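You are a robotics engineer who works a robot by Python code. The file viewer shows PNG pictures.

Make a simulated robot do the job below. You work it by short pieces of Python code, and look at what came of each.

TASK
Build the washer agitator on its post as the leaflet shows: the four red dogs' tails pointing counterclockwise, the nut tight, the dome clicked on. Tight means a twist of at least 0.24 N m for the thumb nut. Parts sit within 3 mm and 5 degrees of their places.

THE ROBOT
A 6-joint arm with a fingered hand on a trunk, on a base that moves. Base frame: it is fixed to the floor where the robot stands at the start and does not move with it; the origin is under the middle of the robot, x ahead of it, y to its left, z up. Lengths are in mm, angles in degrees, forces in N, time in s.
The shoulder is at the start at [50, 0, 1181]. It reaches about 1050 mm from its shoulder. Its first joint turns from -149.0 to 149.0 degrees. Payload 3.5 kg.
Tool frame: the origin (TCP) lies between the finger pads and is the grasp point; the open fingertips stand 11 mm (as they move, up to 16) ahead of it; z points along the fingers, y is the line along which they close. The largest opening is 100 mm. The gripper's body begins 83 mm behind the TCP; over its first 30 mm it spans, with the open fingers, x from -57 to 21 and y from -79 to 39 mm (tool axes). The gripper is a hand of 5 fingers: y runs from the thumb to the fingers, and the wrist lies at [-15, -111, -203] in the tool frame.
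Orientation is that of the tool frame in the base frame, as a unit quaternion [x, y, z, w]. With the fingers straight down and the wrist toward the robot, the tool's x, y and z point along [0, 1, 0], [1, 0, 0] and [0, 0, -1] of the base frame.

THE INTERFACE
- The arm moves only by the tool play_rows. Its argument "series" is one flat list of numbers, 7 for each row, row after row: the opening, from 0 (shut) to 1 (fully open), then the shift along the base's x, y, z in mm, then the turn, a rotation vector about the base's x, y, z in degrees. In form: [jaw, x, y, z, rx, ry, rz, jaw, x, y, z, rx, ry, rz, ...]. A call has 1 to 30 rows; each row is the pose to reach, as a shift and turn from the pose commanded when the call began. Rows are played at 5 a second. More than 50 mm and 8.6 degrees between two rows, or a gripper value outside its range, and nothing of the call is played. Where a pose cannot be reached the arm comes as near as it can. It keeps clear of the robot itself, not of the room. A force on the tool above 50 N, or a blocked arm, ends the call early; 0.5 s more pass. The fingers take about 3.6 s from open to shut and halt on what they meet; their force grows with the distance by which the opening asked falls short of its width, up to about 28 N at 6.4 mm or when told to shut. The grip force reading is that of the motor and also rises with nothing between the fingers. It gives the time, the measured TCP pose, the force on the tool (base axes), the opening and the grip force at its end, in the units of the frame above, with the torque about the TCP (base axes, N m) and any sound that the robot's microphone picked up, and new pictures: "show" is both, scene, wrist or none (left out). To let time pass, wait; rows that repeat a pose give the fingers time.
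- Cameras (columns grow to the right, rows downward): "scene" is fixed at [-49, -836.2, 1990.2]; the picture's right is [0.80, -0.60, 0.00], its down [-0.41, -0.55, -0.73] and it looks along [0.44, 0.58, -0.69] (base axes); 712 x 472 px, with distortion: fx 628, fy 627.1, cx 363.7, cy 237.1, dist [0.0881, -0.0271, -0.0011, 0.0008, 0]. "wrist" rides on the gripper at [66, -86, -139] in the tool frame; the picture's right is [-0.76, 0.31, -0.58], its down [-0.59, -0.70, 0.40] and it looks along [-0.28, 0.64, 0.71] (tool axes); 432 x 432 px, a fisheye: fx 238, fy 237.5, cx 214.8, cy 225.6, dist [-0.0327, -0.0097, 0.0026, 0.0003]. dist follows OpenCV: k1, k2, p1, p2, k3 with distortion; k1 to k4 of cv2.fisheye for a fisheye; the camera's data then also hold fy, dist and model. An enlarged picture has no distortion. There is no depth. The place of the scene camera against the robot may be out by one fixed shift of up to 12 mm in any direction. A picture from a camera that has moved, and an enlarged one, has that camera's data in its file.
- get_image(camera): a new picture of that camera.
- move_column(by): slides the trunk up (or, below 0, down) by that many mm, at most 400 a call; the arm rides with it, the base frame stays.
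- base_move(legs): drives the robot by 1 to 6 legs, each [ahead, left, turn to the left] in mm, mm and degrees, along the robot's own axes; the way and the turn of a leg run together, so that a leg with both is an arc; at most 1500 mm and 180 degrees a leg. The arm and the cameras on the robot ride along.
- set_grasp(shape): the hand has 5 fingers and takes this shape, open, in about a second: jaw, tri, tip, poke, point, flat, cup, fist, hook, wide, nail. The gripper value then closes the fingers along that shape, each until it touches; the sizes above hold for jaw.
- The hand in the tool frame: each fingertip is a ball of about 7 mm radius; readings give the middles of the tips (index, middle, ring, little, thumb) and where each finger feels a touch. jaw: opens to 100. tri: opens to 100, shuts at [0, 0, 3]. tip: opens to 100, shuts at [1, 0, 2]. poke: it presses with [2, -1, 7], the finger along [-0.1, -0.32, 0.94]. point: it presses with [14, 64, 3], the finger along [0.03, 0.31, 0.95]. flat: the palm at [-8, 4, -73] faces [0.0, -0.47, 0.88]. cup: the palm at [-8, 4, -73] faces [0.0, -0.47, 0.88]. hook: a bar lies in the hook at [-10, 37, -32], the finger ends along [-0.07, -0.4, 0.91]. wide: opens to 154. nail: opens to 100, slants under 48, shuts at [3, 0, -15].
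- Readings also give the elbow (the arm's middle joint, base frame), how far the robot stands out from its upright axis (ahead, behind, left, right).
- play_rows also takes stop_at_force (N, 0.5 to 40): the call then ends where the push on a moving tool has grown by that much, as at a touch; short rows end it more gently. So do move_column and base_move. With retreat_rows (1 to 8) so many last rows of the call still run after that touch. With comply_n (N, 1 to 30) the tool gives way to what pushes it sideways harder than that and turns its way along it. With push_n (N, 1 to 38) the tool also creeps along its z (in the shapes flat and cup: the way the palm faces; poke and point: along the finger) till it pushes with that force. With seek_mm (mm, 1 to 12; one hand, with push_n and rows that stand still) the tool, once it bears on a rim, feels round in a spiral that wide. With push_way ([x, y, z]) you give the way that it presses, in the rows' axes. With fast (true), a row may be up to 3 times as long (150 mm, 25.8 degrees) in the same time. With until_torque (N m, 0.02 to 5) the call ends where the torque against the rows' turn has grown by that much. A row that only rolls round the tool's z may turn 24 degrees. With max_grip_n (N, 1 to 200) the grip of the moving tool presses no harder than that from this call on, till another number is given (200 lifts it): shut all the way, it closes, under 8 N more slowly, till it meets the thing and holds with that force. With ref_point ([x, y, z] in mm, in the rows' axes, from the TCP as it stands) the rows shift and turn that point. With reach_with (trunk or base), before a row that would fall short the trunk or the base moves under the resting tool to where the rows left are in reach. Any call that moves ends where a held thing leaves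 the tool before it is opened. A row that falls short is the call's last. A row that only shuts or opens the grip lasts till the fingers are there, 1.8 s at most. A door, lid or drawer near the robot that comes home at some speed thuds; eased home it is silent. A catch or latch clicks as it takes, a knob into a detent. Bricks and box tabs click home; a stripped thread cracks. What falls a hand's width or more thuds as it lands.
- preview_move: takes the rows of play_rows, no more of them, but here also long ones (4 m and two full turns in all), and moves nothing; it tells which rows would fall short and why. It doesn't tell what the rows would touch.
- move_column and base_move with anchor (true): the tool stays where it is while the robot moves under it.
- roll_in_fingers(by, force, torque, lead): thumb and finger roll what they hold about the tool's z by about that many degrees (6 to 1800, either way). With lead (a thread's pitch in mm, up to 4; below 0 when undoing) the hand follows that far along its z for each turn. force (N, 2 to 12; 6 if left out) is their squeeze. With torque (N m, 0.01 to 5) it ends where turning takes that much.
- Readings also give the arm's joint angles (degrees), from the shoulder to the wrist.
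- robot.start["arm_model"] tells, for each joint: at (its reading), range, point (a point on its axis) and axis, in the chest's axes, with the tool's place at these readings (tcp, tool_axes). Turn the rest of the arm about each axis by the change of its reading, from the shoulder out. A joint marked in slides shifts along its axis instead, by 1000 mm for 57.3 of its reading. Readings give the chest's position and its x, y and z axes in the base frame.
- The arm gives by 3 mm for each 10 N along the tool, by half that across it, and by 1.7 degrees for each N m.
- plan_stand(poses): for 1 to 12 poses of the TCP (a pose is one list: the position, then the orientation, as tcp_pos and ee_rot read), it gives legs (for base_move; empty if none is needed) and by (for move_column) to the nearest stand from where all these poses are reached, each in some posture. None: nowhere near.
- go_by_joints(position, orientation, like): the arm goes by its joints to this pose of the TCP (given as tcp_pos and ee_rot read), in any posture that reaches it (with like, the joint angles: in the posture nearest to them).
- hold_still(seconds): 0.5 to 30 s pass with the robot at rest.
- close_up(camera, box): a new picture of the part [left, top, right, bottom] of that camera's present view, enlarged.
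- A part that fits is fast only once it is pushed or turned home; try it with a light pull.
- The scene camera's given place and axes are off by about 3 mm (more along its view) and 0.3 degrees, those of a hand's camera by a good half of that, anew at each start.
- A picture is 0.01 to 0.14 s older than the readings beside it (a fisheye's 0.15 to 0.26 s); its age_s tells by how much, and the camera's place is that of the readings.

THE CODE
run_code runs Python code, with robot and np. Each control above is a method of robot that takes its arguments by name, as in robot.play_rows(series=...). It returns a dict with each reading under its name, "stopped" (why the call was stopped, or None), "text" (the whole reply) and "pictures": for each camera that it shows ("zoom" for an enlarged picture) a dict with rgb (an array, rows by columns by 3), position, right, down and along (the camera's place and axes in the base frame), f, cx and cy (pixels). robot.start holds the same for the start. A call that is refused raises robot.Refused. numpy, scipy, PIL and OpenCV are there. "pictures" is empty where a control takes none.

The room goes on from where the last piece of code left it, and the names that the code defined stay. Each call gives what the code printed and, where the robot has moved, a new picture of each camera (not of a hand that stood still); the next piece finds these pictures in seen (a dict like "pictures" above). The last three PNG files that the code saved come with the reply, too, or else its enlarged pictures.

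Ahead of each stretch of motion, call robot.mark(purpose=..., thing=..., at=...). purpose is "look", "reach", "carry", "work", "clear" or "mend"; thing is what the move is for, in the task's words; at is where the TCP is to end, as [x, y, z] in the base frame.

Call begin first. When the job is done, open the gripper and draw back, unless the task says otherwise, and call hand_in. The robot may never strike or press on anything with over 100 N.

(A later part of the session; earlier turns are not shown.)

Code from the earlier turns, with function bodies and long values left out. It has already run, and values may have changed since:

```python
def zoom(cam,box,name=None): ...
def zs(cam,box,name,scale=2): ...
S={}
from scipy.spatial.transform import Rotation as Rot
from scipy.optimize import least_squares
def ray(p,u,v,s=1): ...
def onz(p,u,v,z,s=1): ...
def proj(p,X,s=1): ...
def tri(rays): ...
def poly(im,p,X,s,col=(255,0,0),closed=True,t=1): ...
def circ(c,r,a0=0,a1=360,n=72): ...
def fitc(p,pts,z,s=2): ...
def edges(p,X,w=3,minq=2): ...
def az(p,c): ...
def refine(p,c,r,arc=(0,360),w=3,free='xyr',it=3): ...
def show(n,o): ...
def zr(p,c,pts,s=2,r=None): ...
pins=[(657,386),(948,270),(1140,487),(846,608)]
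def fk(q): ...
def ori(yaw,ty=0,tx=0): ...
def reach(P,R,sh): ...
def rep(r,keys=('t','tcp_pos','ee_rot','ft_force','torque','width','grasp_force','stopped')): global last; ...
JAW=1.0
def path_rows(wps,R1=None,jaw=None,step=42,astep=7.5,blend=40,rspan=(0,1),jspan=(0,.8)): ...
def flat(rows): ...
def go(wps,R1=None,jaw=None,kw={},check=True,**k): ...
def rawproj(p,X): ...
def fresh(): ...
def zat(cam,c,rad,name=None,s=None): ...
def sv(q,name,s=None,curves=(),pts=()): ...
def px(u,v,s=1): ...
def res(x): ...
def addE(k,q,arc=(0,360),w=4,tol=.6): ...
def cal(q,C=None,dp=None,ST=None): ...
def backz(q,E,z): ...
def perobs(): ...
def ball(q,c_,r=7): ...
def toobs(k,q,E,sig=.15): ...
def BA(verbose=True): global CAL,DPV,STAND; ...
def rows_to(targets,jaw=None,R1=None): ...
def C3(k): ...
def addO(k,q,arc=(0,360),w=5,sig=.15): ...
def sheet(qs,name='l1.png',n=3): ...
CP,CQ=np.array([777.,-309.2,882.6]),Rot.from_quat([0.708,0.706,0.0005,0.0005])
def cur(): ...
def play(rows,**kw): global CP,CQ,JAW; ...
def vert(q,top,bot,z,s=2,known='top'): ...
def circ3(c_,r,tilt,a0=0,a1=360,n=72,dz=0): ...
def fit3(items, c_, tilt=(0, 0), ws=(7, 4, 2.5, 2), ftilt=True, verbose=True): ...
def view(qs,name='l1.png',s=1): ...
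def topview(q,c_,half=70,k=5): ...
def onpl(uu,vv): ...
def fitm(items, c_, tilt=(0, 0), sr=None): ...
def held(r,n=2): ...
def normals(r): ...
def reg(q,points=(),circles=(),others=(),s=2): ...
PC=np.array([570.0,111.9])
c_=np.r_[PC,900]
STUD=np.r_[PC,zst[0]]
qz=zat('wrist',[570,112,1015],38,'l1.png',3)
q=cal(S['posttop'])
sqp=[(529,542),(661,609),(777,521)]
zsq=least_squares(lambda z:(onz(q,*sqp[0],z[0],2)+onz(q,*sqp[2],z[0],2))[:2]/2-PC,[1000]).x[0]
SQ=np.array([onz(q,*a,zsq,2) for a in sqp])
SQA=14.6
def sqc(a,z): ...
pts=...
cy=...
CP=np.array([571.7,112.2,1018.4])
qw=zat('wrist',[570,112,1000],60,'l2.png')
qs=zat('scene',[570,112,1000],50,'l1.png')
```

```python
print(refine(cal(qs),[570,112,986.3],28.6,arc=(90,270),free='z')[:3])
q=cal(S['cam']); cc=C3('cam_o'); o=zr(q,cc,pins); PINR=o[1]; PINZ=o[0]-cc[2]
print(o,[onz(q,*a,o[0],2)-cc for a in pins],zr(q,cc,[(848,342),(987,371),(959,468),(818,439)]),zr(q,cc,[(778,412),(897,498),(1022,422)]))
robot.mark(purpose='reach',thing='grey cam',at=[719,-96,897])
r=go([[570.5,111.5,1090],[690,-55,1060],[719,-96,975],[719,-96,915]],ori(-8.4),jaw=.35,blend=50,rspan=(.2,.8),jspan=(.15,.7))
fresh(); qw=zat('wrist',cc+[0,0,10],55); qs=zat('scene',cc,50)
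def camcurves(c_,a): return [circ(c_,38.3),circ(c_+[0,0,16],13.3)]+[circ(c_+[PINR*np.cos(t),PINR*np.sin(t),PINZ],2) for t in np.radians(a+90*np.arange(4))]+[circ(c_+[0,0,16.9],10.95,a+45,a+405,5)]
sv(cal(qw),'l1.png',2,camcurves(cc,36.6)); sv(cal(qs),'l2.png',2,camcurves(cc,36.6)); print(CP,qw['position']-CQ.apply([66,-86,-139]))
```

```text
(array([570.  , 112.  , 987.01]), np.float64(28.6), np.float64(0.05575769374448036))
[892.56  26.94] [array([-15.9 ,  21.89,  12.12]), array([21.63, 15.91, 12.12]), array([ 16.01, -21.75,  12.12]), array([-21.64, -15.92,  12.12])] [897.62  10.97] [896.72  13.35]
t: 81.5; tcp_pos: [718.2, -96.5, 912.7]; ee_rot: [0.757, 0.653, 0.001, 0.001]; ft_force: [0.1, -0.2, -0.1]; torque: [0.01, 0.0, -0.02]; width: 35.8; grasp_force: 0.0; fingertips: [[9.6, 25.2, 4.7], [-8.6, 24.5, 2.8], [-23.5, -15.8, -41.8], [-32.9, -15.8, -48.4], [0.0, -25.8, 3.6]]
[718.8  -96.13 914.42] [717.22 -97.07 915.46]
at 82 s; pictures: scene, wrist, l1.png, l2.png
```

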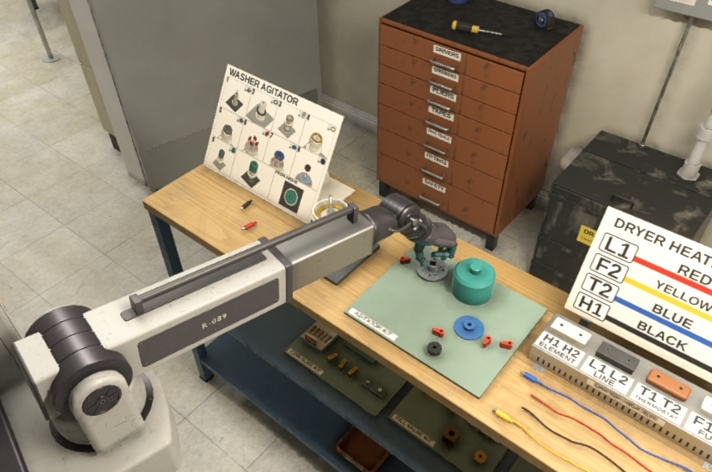

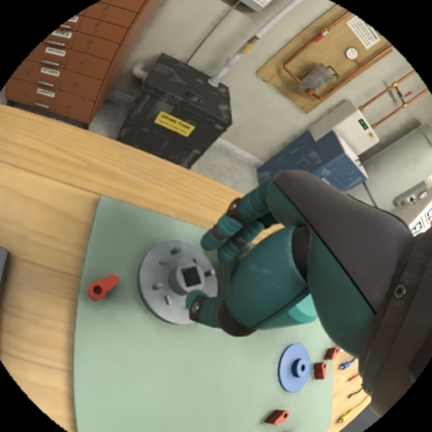

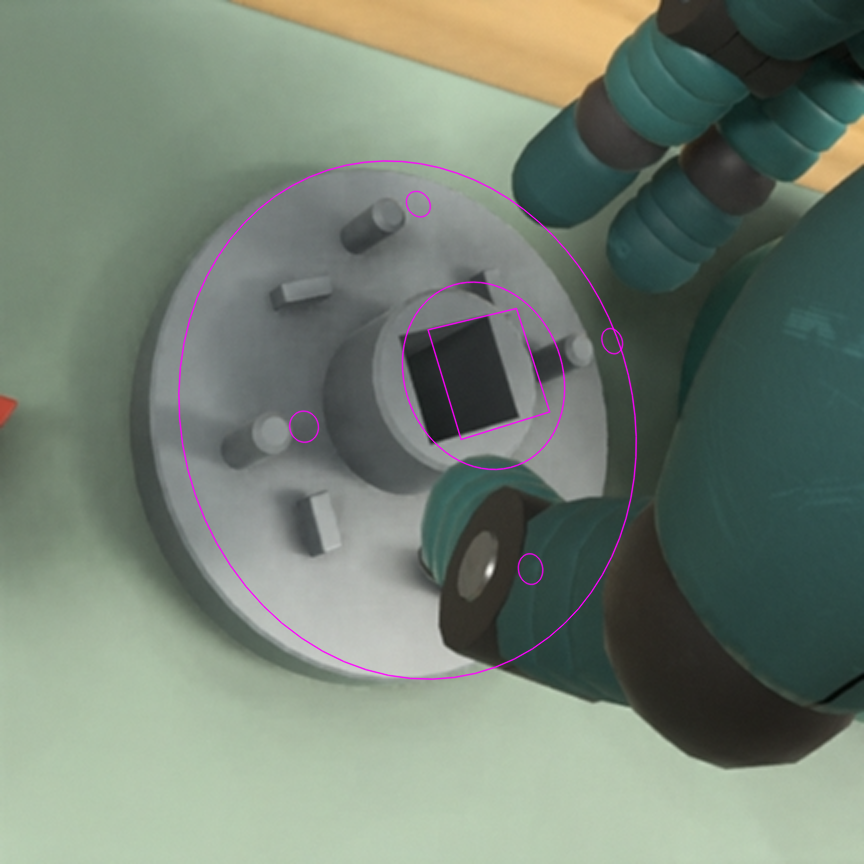

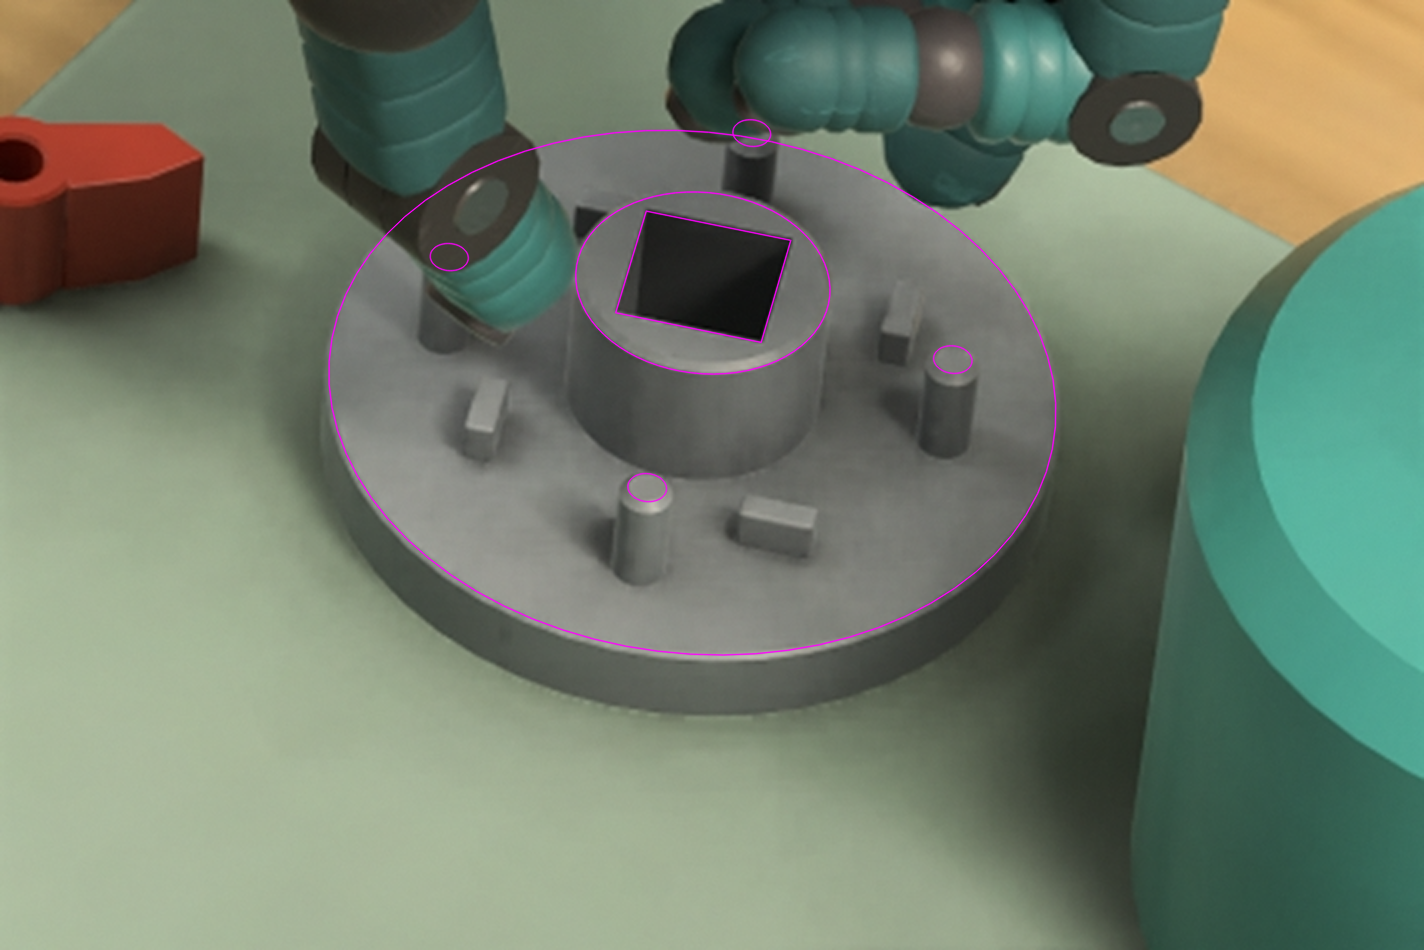

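```python
def reg(q,points=(),circles=(),others=(),s=2,sp=(1,1,1.5)):
    base=q.setdefault('pos0',np.array(q['position'],float)); prior=.5*(base+CP+CQ.apply([66,-86,-139]))
    def res(x):
        qq=cal(dict(q,position=x)); out=[(x-prior)/sp*.15]
        for X,uv in points:
            o_,d=ray(qq,*uv,s); out.append(np.cross(np.array(X)-o_,d))
        for c_,r,pts in circles: out.append([np.linalg.norm(onz(qq,*a,c_[2],s)[:2]-c_[:2])-r for a in pts])
        return np.concatenate(out)
    o=least_squares(res,prior); print('reg shift',o.x-base,'tcp',o.x-CQ.apply([66,-86,-139]),'rms',np.sqrt((o.fun[3:]**2).mean()).round(2),'max',abs(o.fun[3:]).max().round(2))
    for k in (q,)+tuple(others): k['position']=o.x
    return o.x-CQ.apply([66,-86,-139])
def pol(c_,r,a,dz): return np.array(c_)+[r*np.cos(np.radians(a)),r*np.sin(np.radians(a)),dz]
pts=[(pol(cc,PINR,36.3,PINZ),(387,214)),(pol(cc,PINR,126.3,PINZ),(271,433)),(pol(cc,PINR,-53.7,PINZ),(579,349)),(pol(cc,10.97,81.3,17.2),(399,335)),(pol(cc,10.97,-8.7,17.2),(488,316)),(pol(cc,10.97,-98.7,17.2),(519,417)),(pol(cc,10.97,171.3,17.2),(431,445))]
reg(qw,pts,sp=(1.5,1.5,8));
```

```text
reg shift [ 0.29 -1.72  5.91] tcp [717.52 -98.79 921.37] rms 0.18 max 0.32
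at 82 s; pictures: none, as the robot has not moved
```

```python
r=play([[.32,.7,.7,-9,0,0,0],[.30,.7,.7,-15.5,0,0,0],[.30,.7,.7,-17,0,0,0],[.30,.7,.7,-17.3,0,0,0]])
fresh(); qw=zat('wrist',cc+[0,0,10],55); qs=zat('scene',cc,50)
sv(cal(qw),'l1.png',2,camcurves(cc,36.3)); sv(cal(qs),'l2.png',2,camcurves(cc,36.3)); print(CP,qw['position']-CQ.apply([66,-86,-139]))
```

```text
t: 83.2; tcp_pos: [718.2, -95.2, 897.2]; ee_rot: [0.757, 0.653, 0.001, 0.001]; ft_force: [0.3, -0.9, 0.1]; torque: [0.0, -0.02, 0.03]; width: 31.2; grasp_force: 0.2; fingertips: [[9.1, 21.7, 3.6], [-8.3, 22.0, 3.2], [-23.1, -16.7, -41.6], [-33.9, -15.7, -48.2], [-0.5, -22.7, 2.6]]
[719.17 -95.37 897.14] [719.09 -95.99 898.8 ]
at 83 s; pictures: scene, wrist, l1.png, l2.png
```

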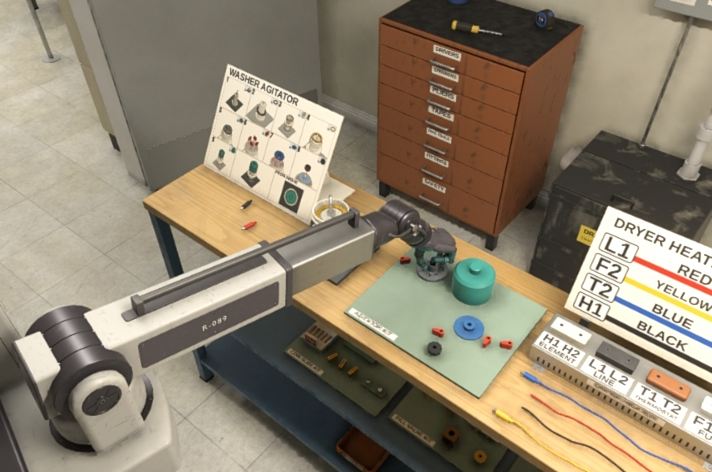

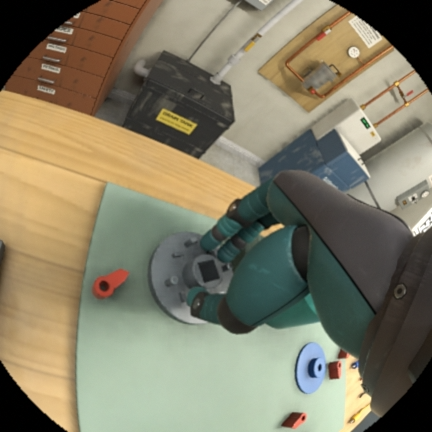

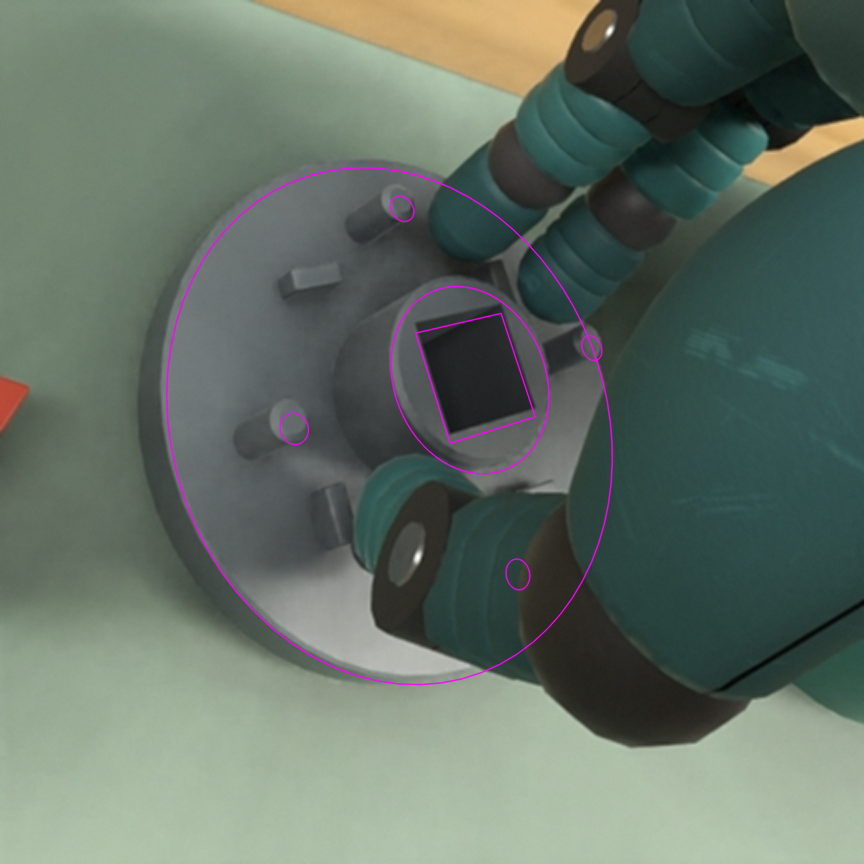

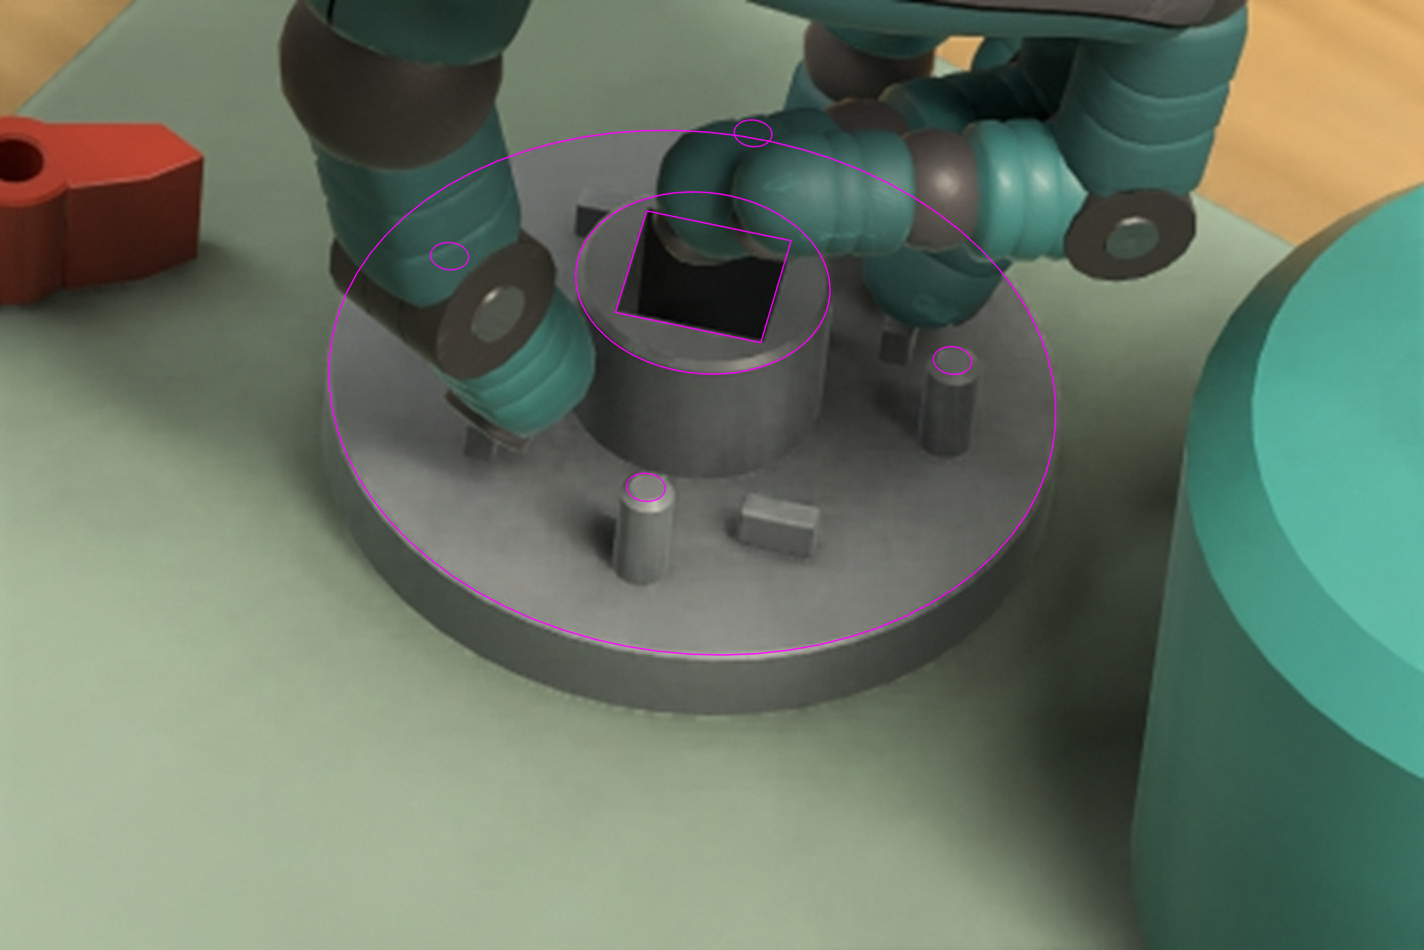

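```python
r=play([[.1,0,0,-.4,0,0,0]],max_grip_n=10)
```

```text
t: 84.5; tcp_pos: [718.6, -96.3, 897.3]; ee_rot: [0.757, 0.653, 0.001, 0.001]; ft_force: [-0.3, -0.1, -0.4]; torque: [0.0, -0.01, 0.0]; width: 18.5; grasp_force: 6.9; fingertips: [[9.3, 15.8, 4.7], [-8.7, 16.7, 3.8], [-23.4, -18.6, -46.7], [-31.0, -17.7, -55.9], [-0.2, -18.1, 3.0]]; touch: [[6.6, 12.2, 4.5], [-5.5, 12.7, 3.3], -, -, [-1.0, -13.2, 3.3]]
at 85 s; pictures: scene, wrist
```

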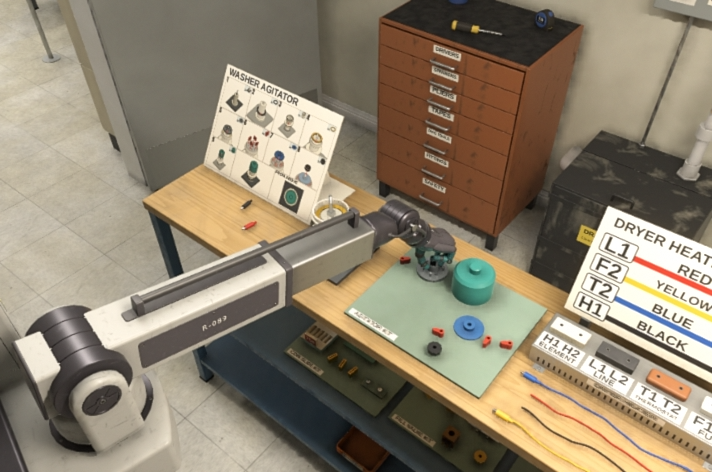

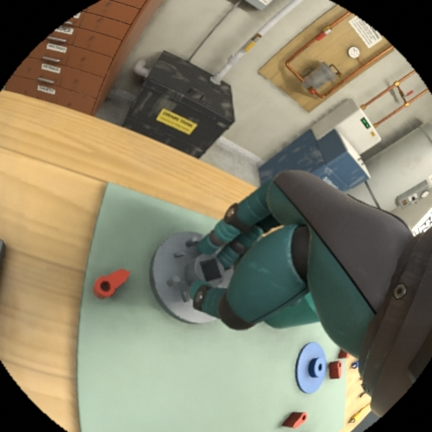

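```python
_pr=path_rows
def path_rows(*a,**k):
    rows=_pr(*a,**k)
    if len(rows)>1 and len(rows)<30:
        A_,B_=np.array(rows[-2]),np.array(rows[-1]); rows=rows[:-1]+[list(B_+(A_-B_)*.06),list(B_)]
    return rows
robot.mark(purpose='carry',thing='grey cam',at=[570,111.9,1014])
r=go([[719,-96,1020],[640,15,1095],[570,111.9,1095],[570,111.9,1082]],ori(-30.1),blend=50,step=36,rspan=(.2,.9))
fresh(); qw=zat('wrist',CP-[0,0,30],60,'l1.png',3); qs=zat('scene',CP-[0,0,30],55,'l2.png')
print(CP,qw['position']-CQ.apply([66,-86,-139]))
```

```text
t: 88.2; tcp_pos: [569.9, 112.3, 1081.0]; ee_rot: [0.867, 0.498, 0.001, 0.002]; ft_force: [-1.0, 0.8, 0.2]; torque: [-0.04, 0.01, 0.0]; width: 19.8; grasp_force: 9.9; fingertips: [[9.3, 15.8, 4.7], [-9.3, 17.2, 3.5], [-23.3, -18.5, -55.1], [-31.7, -17.1, -63.0], [-0.2, -18.1, 3.0]]; touch: [[5.4, 12.0, 4.0], [-7.0, 12.2, 3.0], -, -, [-0.6, -12.6, 3.2]]
[ 569.98  112.   1081.75] [ 569.67  112.16 1083.1 ]
at 88 s; pictures: scene, wrist, l1.png, l2.png
```

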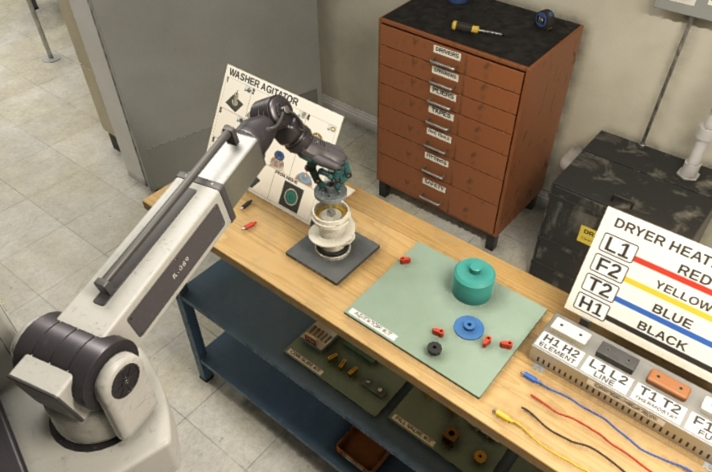

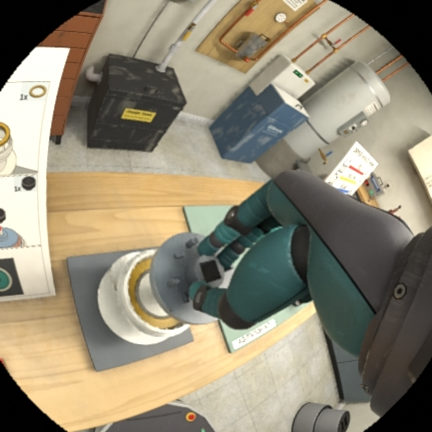

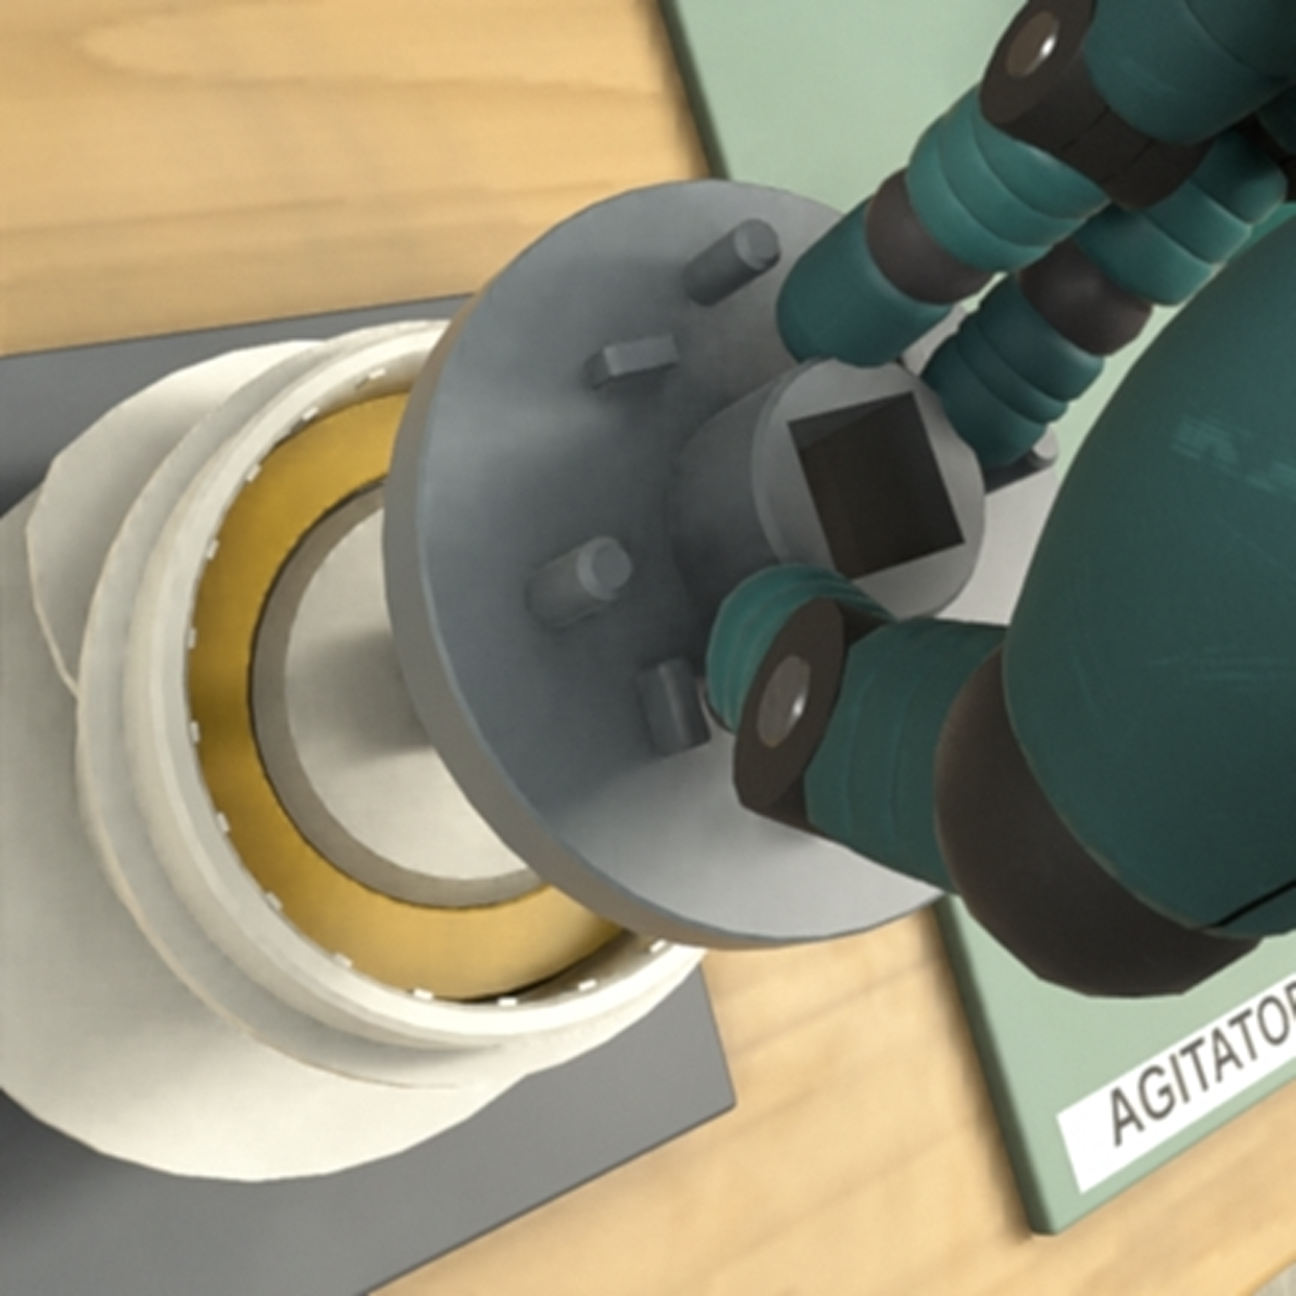

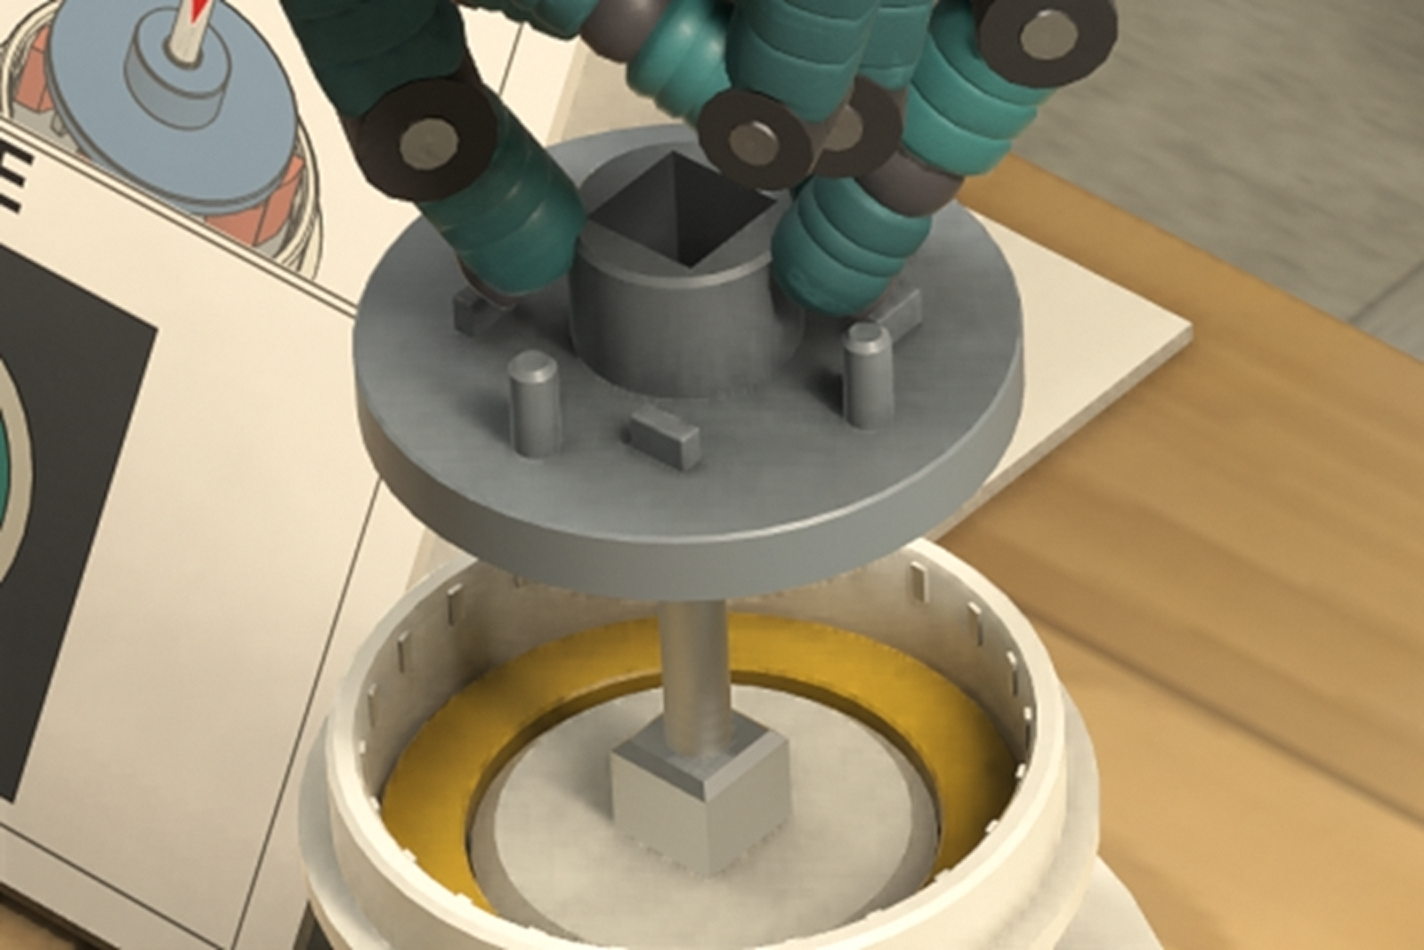

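```python
def fitpose(obs,c0,yaw0,circs=(),tiltp=0.01):
    # obs: (picture, scale, local point, uv); circs: (picture, scale, r, dz, pts)
    qs_={id(o[0]):cal(o[0]) for o in list(obs)+list(circs)}
    def RR(x): return Rot.from_rotvec(np.radians([x[3],x[4],0]))*Rot.from_euler('z',x[5],degrees=True)
    def res(x):
        R=RR(x); out=[x[3:5]*tiltp]
        for q,s,L,uv in obs:
            o_,d=ray(qs_[id(q)],*uv,s); out.append(np.cross(x[:3]+R.apply(L)-o_,d))
        for q,s,r,dz,pts in circs:
            q=qs_[id(q)]; ql=dict(q,position=R.inv().apply(q['position']-x[:3]),**{k:R.inv().apply(q[k]) for k in('right','down','along')})
            out.append(np.linalg.norm(backz(ql,(np.array(pts,float)+.5)/s-.5,dz)[:,:2],axis=1)-r)
        return np.concatenate(out)
    o=least_squares(res,np.r_[c0,0,0,yaw0]); print('pos',o.x[:3],'tilt',o.x[3:5],'yaw',o.x[5].round(2),'rms',o.fun.std().round(2),'max',abs(o.fun).max().round(2)); return o.x[:3],RR(o.x)
O3=np.zeros(3)
reg(qw,[],[(np.r_[PC,987.75],24.94,[(380,513),(315,580),(286,680),(310,775),(380,853),(470,879),(520,871)])],s=3)
pc,Rc=fitpose([(qw,3,pol(O3,PINR,0,PINZ),(760,244)),(qw,3,pol(O3,PINR,90,PINZ),(609,567)),(qw,3,pol(O3,10.97,45,17.2),(789,421)),(qw,3,pol(O3,10.97,-45,17.2),(913,391)),(qw,3,pol(O3,10.97,-135,17.2),(964,540)),
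 (qs,2,pol(O3,PINR,180,PINZ),(533,361)),(qs,2,pol(O3,PINR,-90,PINZ),(866,331)),(qs,2,pol(O3,10.97,45,17.2),(673,151)),(qs,2,pol(O3,10.97,135,17.2),(586,216)),(qs,2,pol(O3,10.97,-135,17.2),(691,268)),(qs,2,pol(O3,10.97,-45,17.2),(777,201))],CP-[0,0,17],14.6,
 [(qs,2,38.2,0,[(356,340),(420,462),(540,521),(700,538),(880,501),(1000,405),(1021,325),(680,124)]),(qw,3,38.2,0,[(700,181),(560,222),(440,385),(418,540),(480,750),(620,897),(780,942),(900,917)])])
print('bottom',pc+Rc.apply([0,0,-9]))
```

```text
reg shift [-0.31  1.42 -1.71] tcp [ 569.36  113.57 1081.39] rms 0.1 max 0.21
pos [ 570.83  111.81 1063.29] tilt [0.03 0.65] yaw 16.0 rms 0.39 max 1.2
bottom [ 570.72  111.82 1054.29]
at 88 s; pictures: none, as the robot has not moved
```

```python
dx,dy=-.8,0; rv=[0,-.5,-1.3]
r=play([[JAW,dx*f,dy*f,-dz]+[a*f for a in rv] for f,dz in [(.7,5),(1,17),(1,32),(1,44),(1,49.5),(1,50)]])
fresh(); qw=zat('wrist',CP-[0,0,10],48,'l1.png',3); qs=zat('scene',CP-[0,0,15],40,'l2.png')
print(CP,qw['position']-CQ.apply([66,-86,-139]))
```

```text
t: 89.8; tcp_pos: [569.0, 111.7, 1032.5]; ee_rot: [0.873, 0.489, 0.004, 0.002]; ft_force: [-0.8, 0.1, -0.4]; torque: [-0.02, -0.01, 0.01]; width: 19.8; grasp_force: 10.1; fingertips: [[9.3, 15.8, 4.7], [-9.3, 17.2, 3.5], [-23.3, -18.5, -55.1], [-31.7, -17.1, -63.0], [-0.2, -18.1, 3.0]]; touch: [[6.3, 11.7, 4.2], [-6.2, 12.1, 3.2], -, -, [-0.6, -12.9, 2.5]]
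[ 569.13  111.92 1031.94] [ 569.34  110.06 1034.42]
at 90 s; pictures: scene, wrist, l1.png, l2.png
```

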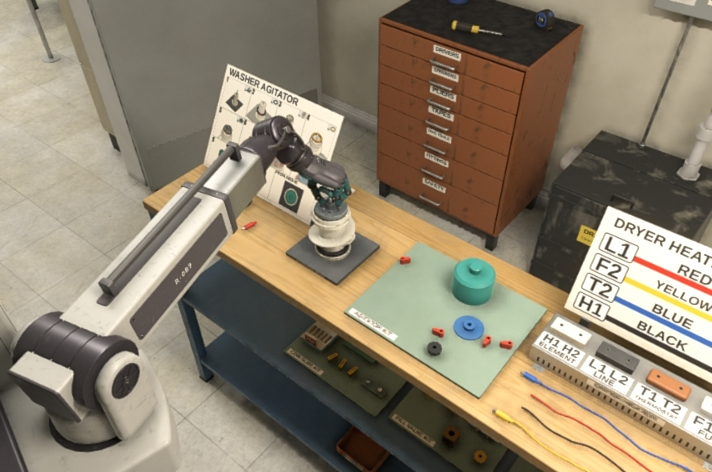

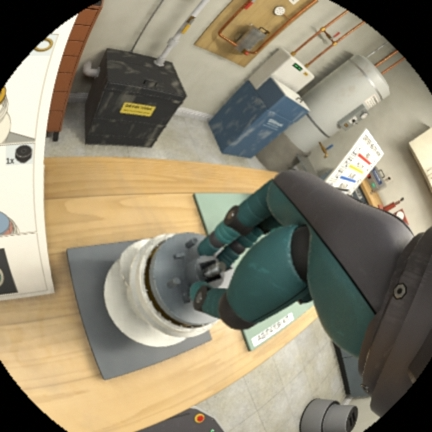

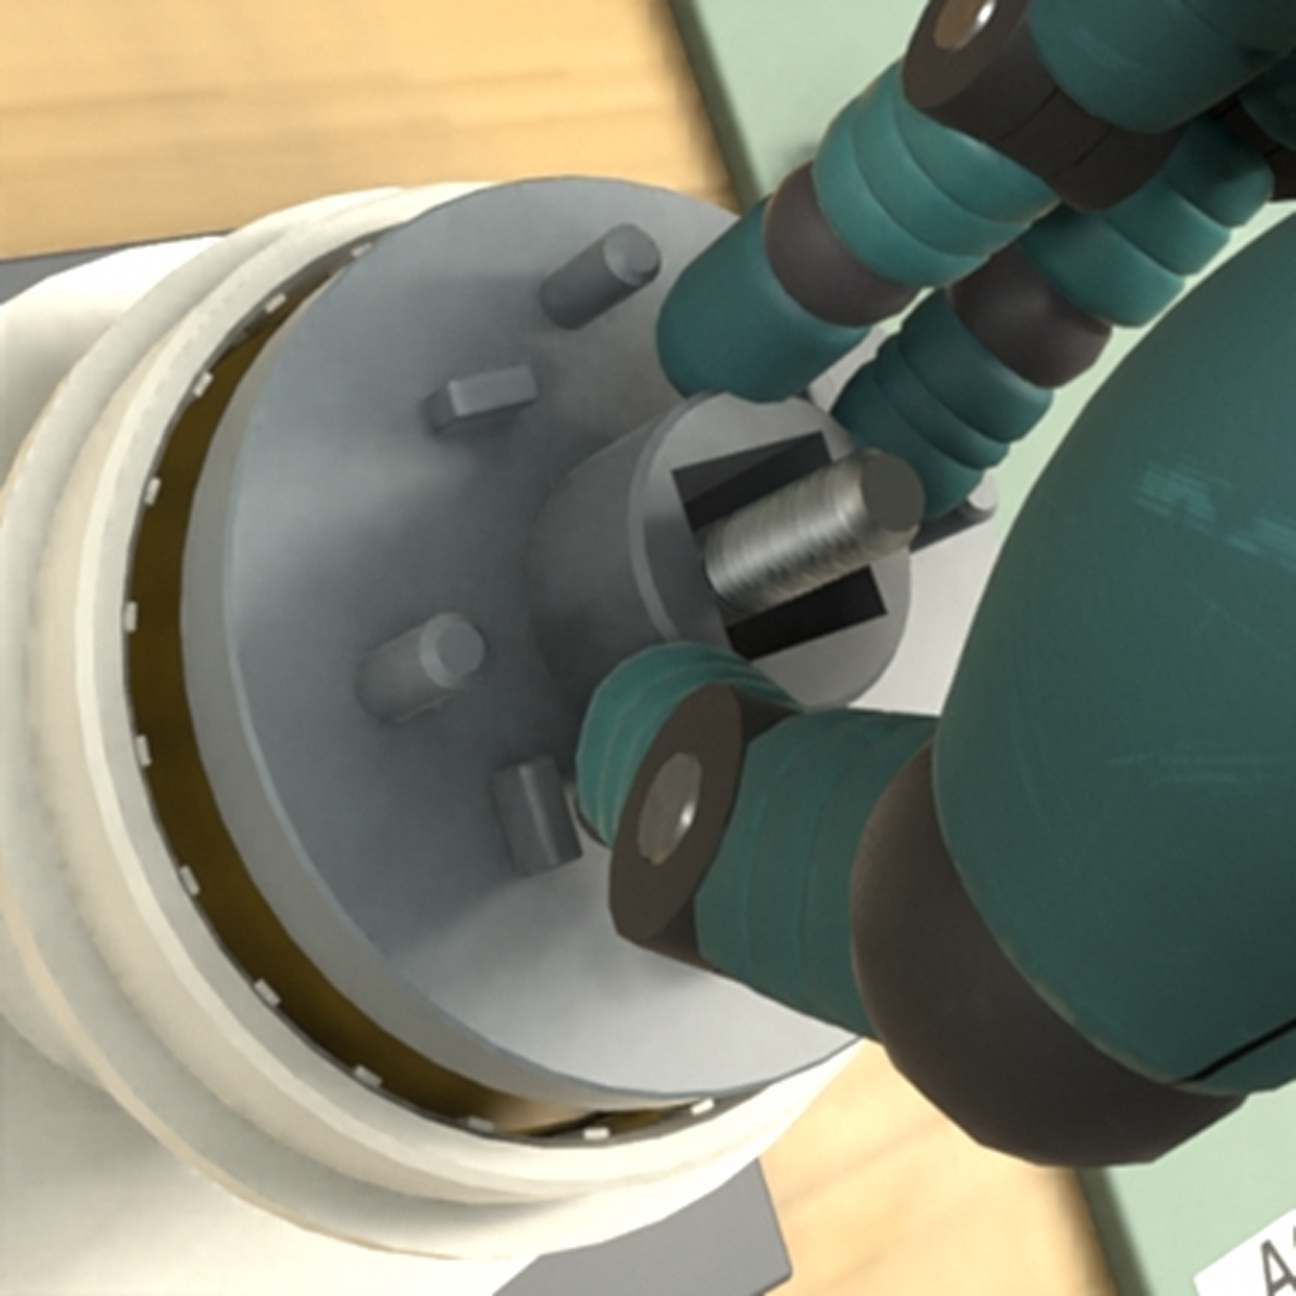

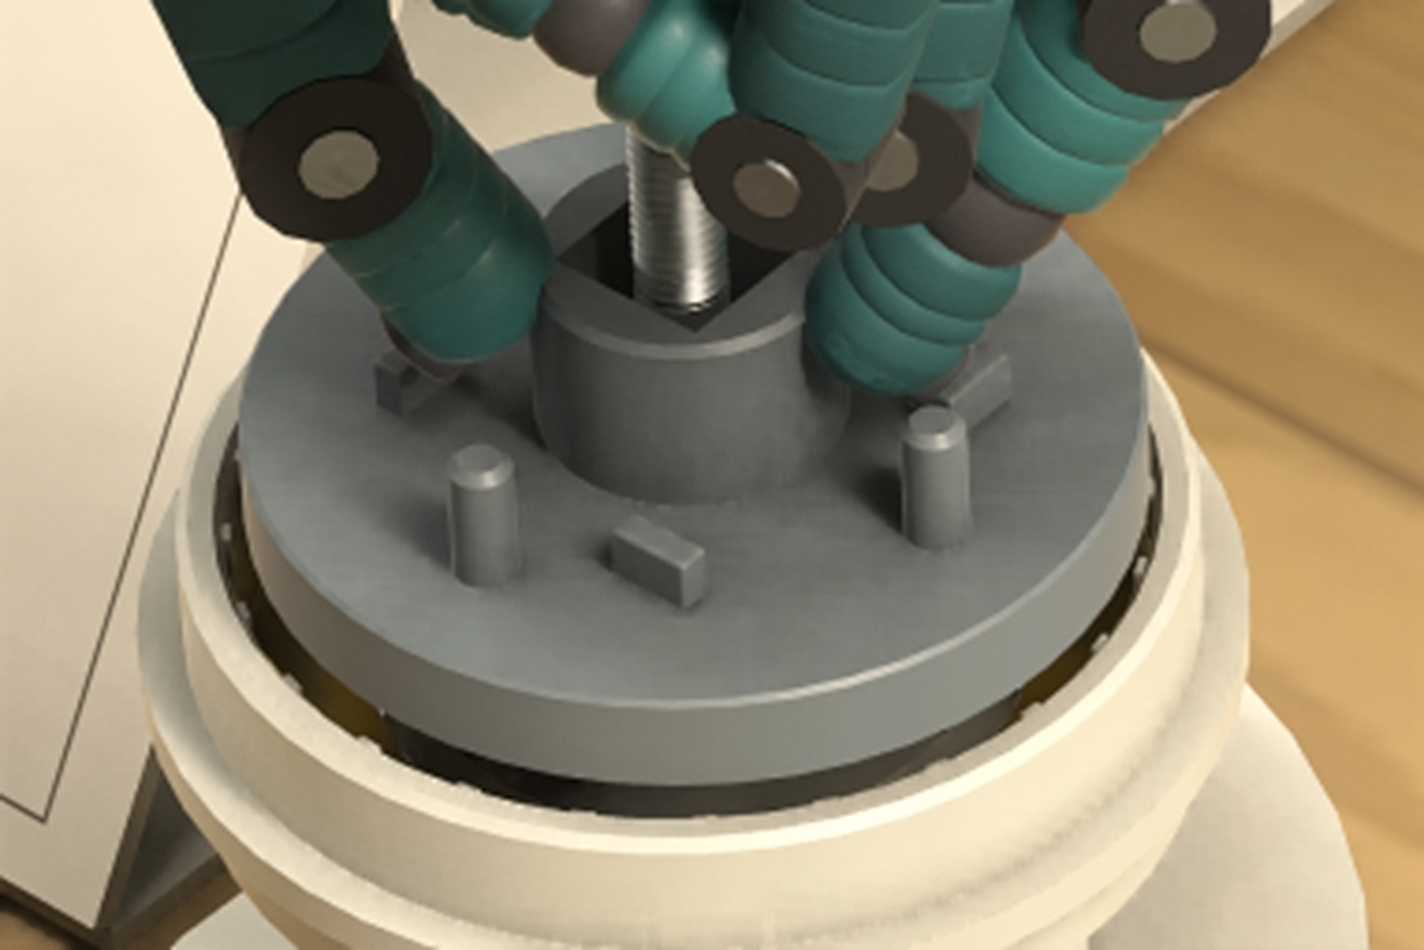

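```python
reg(qw,[(STUD,(895,493))],s=3)
pc,Rc=fitpose([(qw,3,pol(O3,PINR,0,PINZ),(636,254)),(qw,3,pol(O3,PINR,90,PINZ),(458,648)),(qw,3,pol(O3,10.97,45,17.2),(671,470)),(qw,3,pol(O3,10.97,-45,17.2),(822,432)),(qw,3,pol(O3,10.97,-135,17.2),(887,613)),
 (qs,2,pol(O3,PINR,180,PINZ),(480,459)),(qs,2,pol(O3,PINR,-90,PINZ),(934,420)),(qs,2,pol(O3,10.97,135,17.2),(554,260)),(qs,2,pol(O3,10.97,-135,17.2),(696,332))],CP-[0,0,17],14.6,
 [(qs,2,38.2,0,[(243,430),(330,592),(480,671),(690,700),(900,667),(1080,556),(1143,400)])],tiltp=.1)
d=np.clip(PC-(pc+Rc.apply([0,0,-9]))[:2],-1,1)*.8; print(d)
r=play([[JAW,d[0],d[1],-dz,0,0,-.4] for dz in (1.5,3.5,5.5,8,11,14,16.5,18,19.5,21)],stop_at_force=5)
fresh(); qw=zat('wrist',CP-[0,0,10],48,'l1.png',2); qs=zat('scene',CP-[0,0,10],40,'l2.png')
```

```text
reg shift [ 0.55  1.56 -1.92] tcp [ 569.89  111.62 1032.5 ] rms 0.01 max 0.01
pos [ 570.36  111.25 1014.55] tilt [ 0.59 -0.04] yaw 14.61 rms 0.2 max 0.43
[-0.3   0.44]
t: 92.5; tcp_pos: [569.1, 112.7, 1015.1]; ee_rot: [0.875, 0.484, 0.004, 0.002]; ft_force: [-0.5, 0.5, 0.1]; torque: [0.0, 0.0, -0.01]; width: 20.2; grasp_force: 10.0; fingertips: [[8.1, 16.1, 3.2], [-9.3, 17.2, 3.5], [-23.3, -18.5, -55.1], [-31.7, -17.1, -63.0], [-0.2, -18.1, 3.0]]; touch: [[5.7, 11.8, 3.7], [-6.6, 11.6, 2.6], -, -, [-0.9, -13.3, 2.7]]; stopped in row 10: the force on the tool changed by as much as was asked; the commanded pose now lies on the row's line, as far along as the tool got
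at 92 s; pictures: scene, wrist, l1.png, l2.png
```

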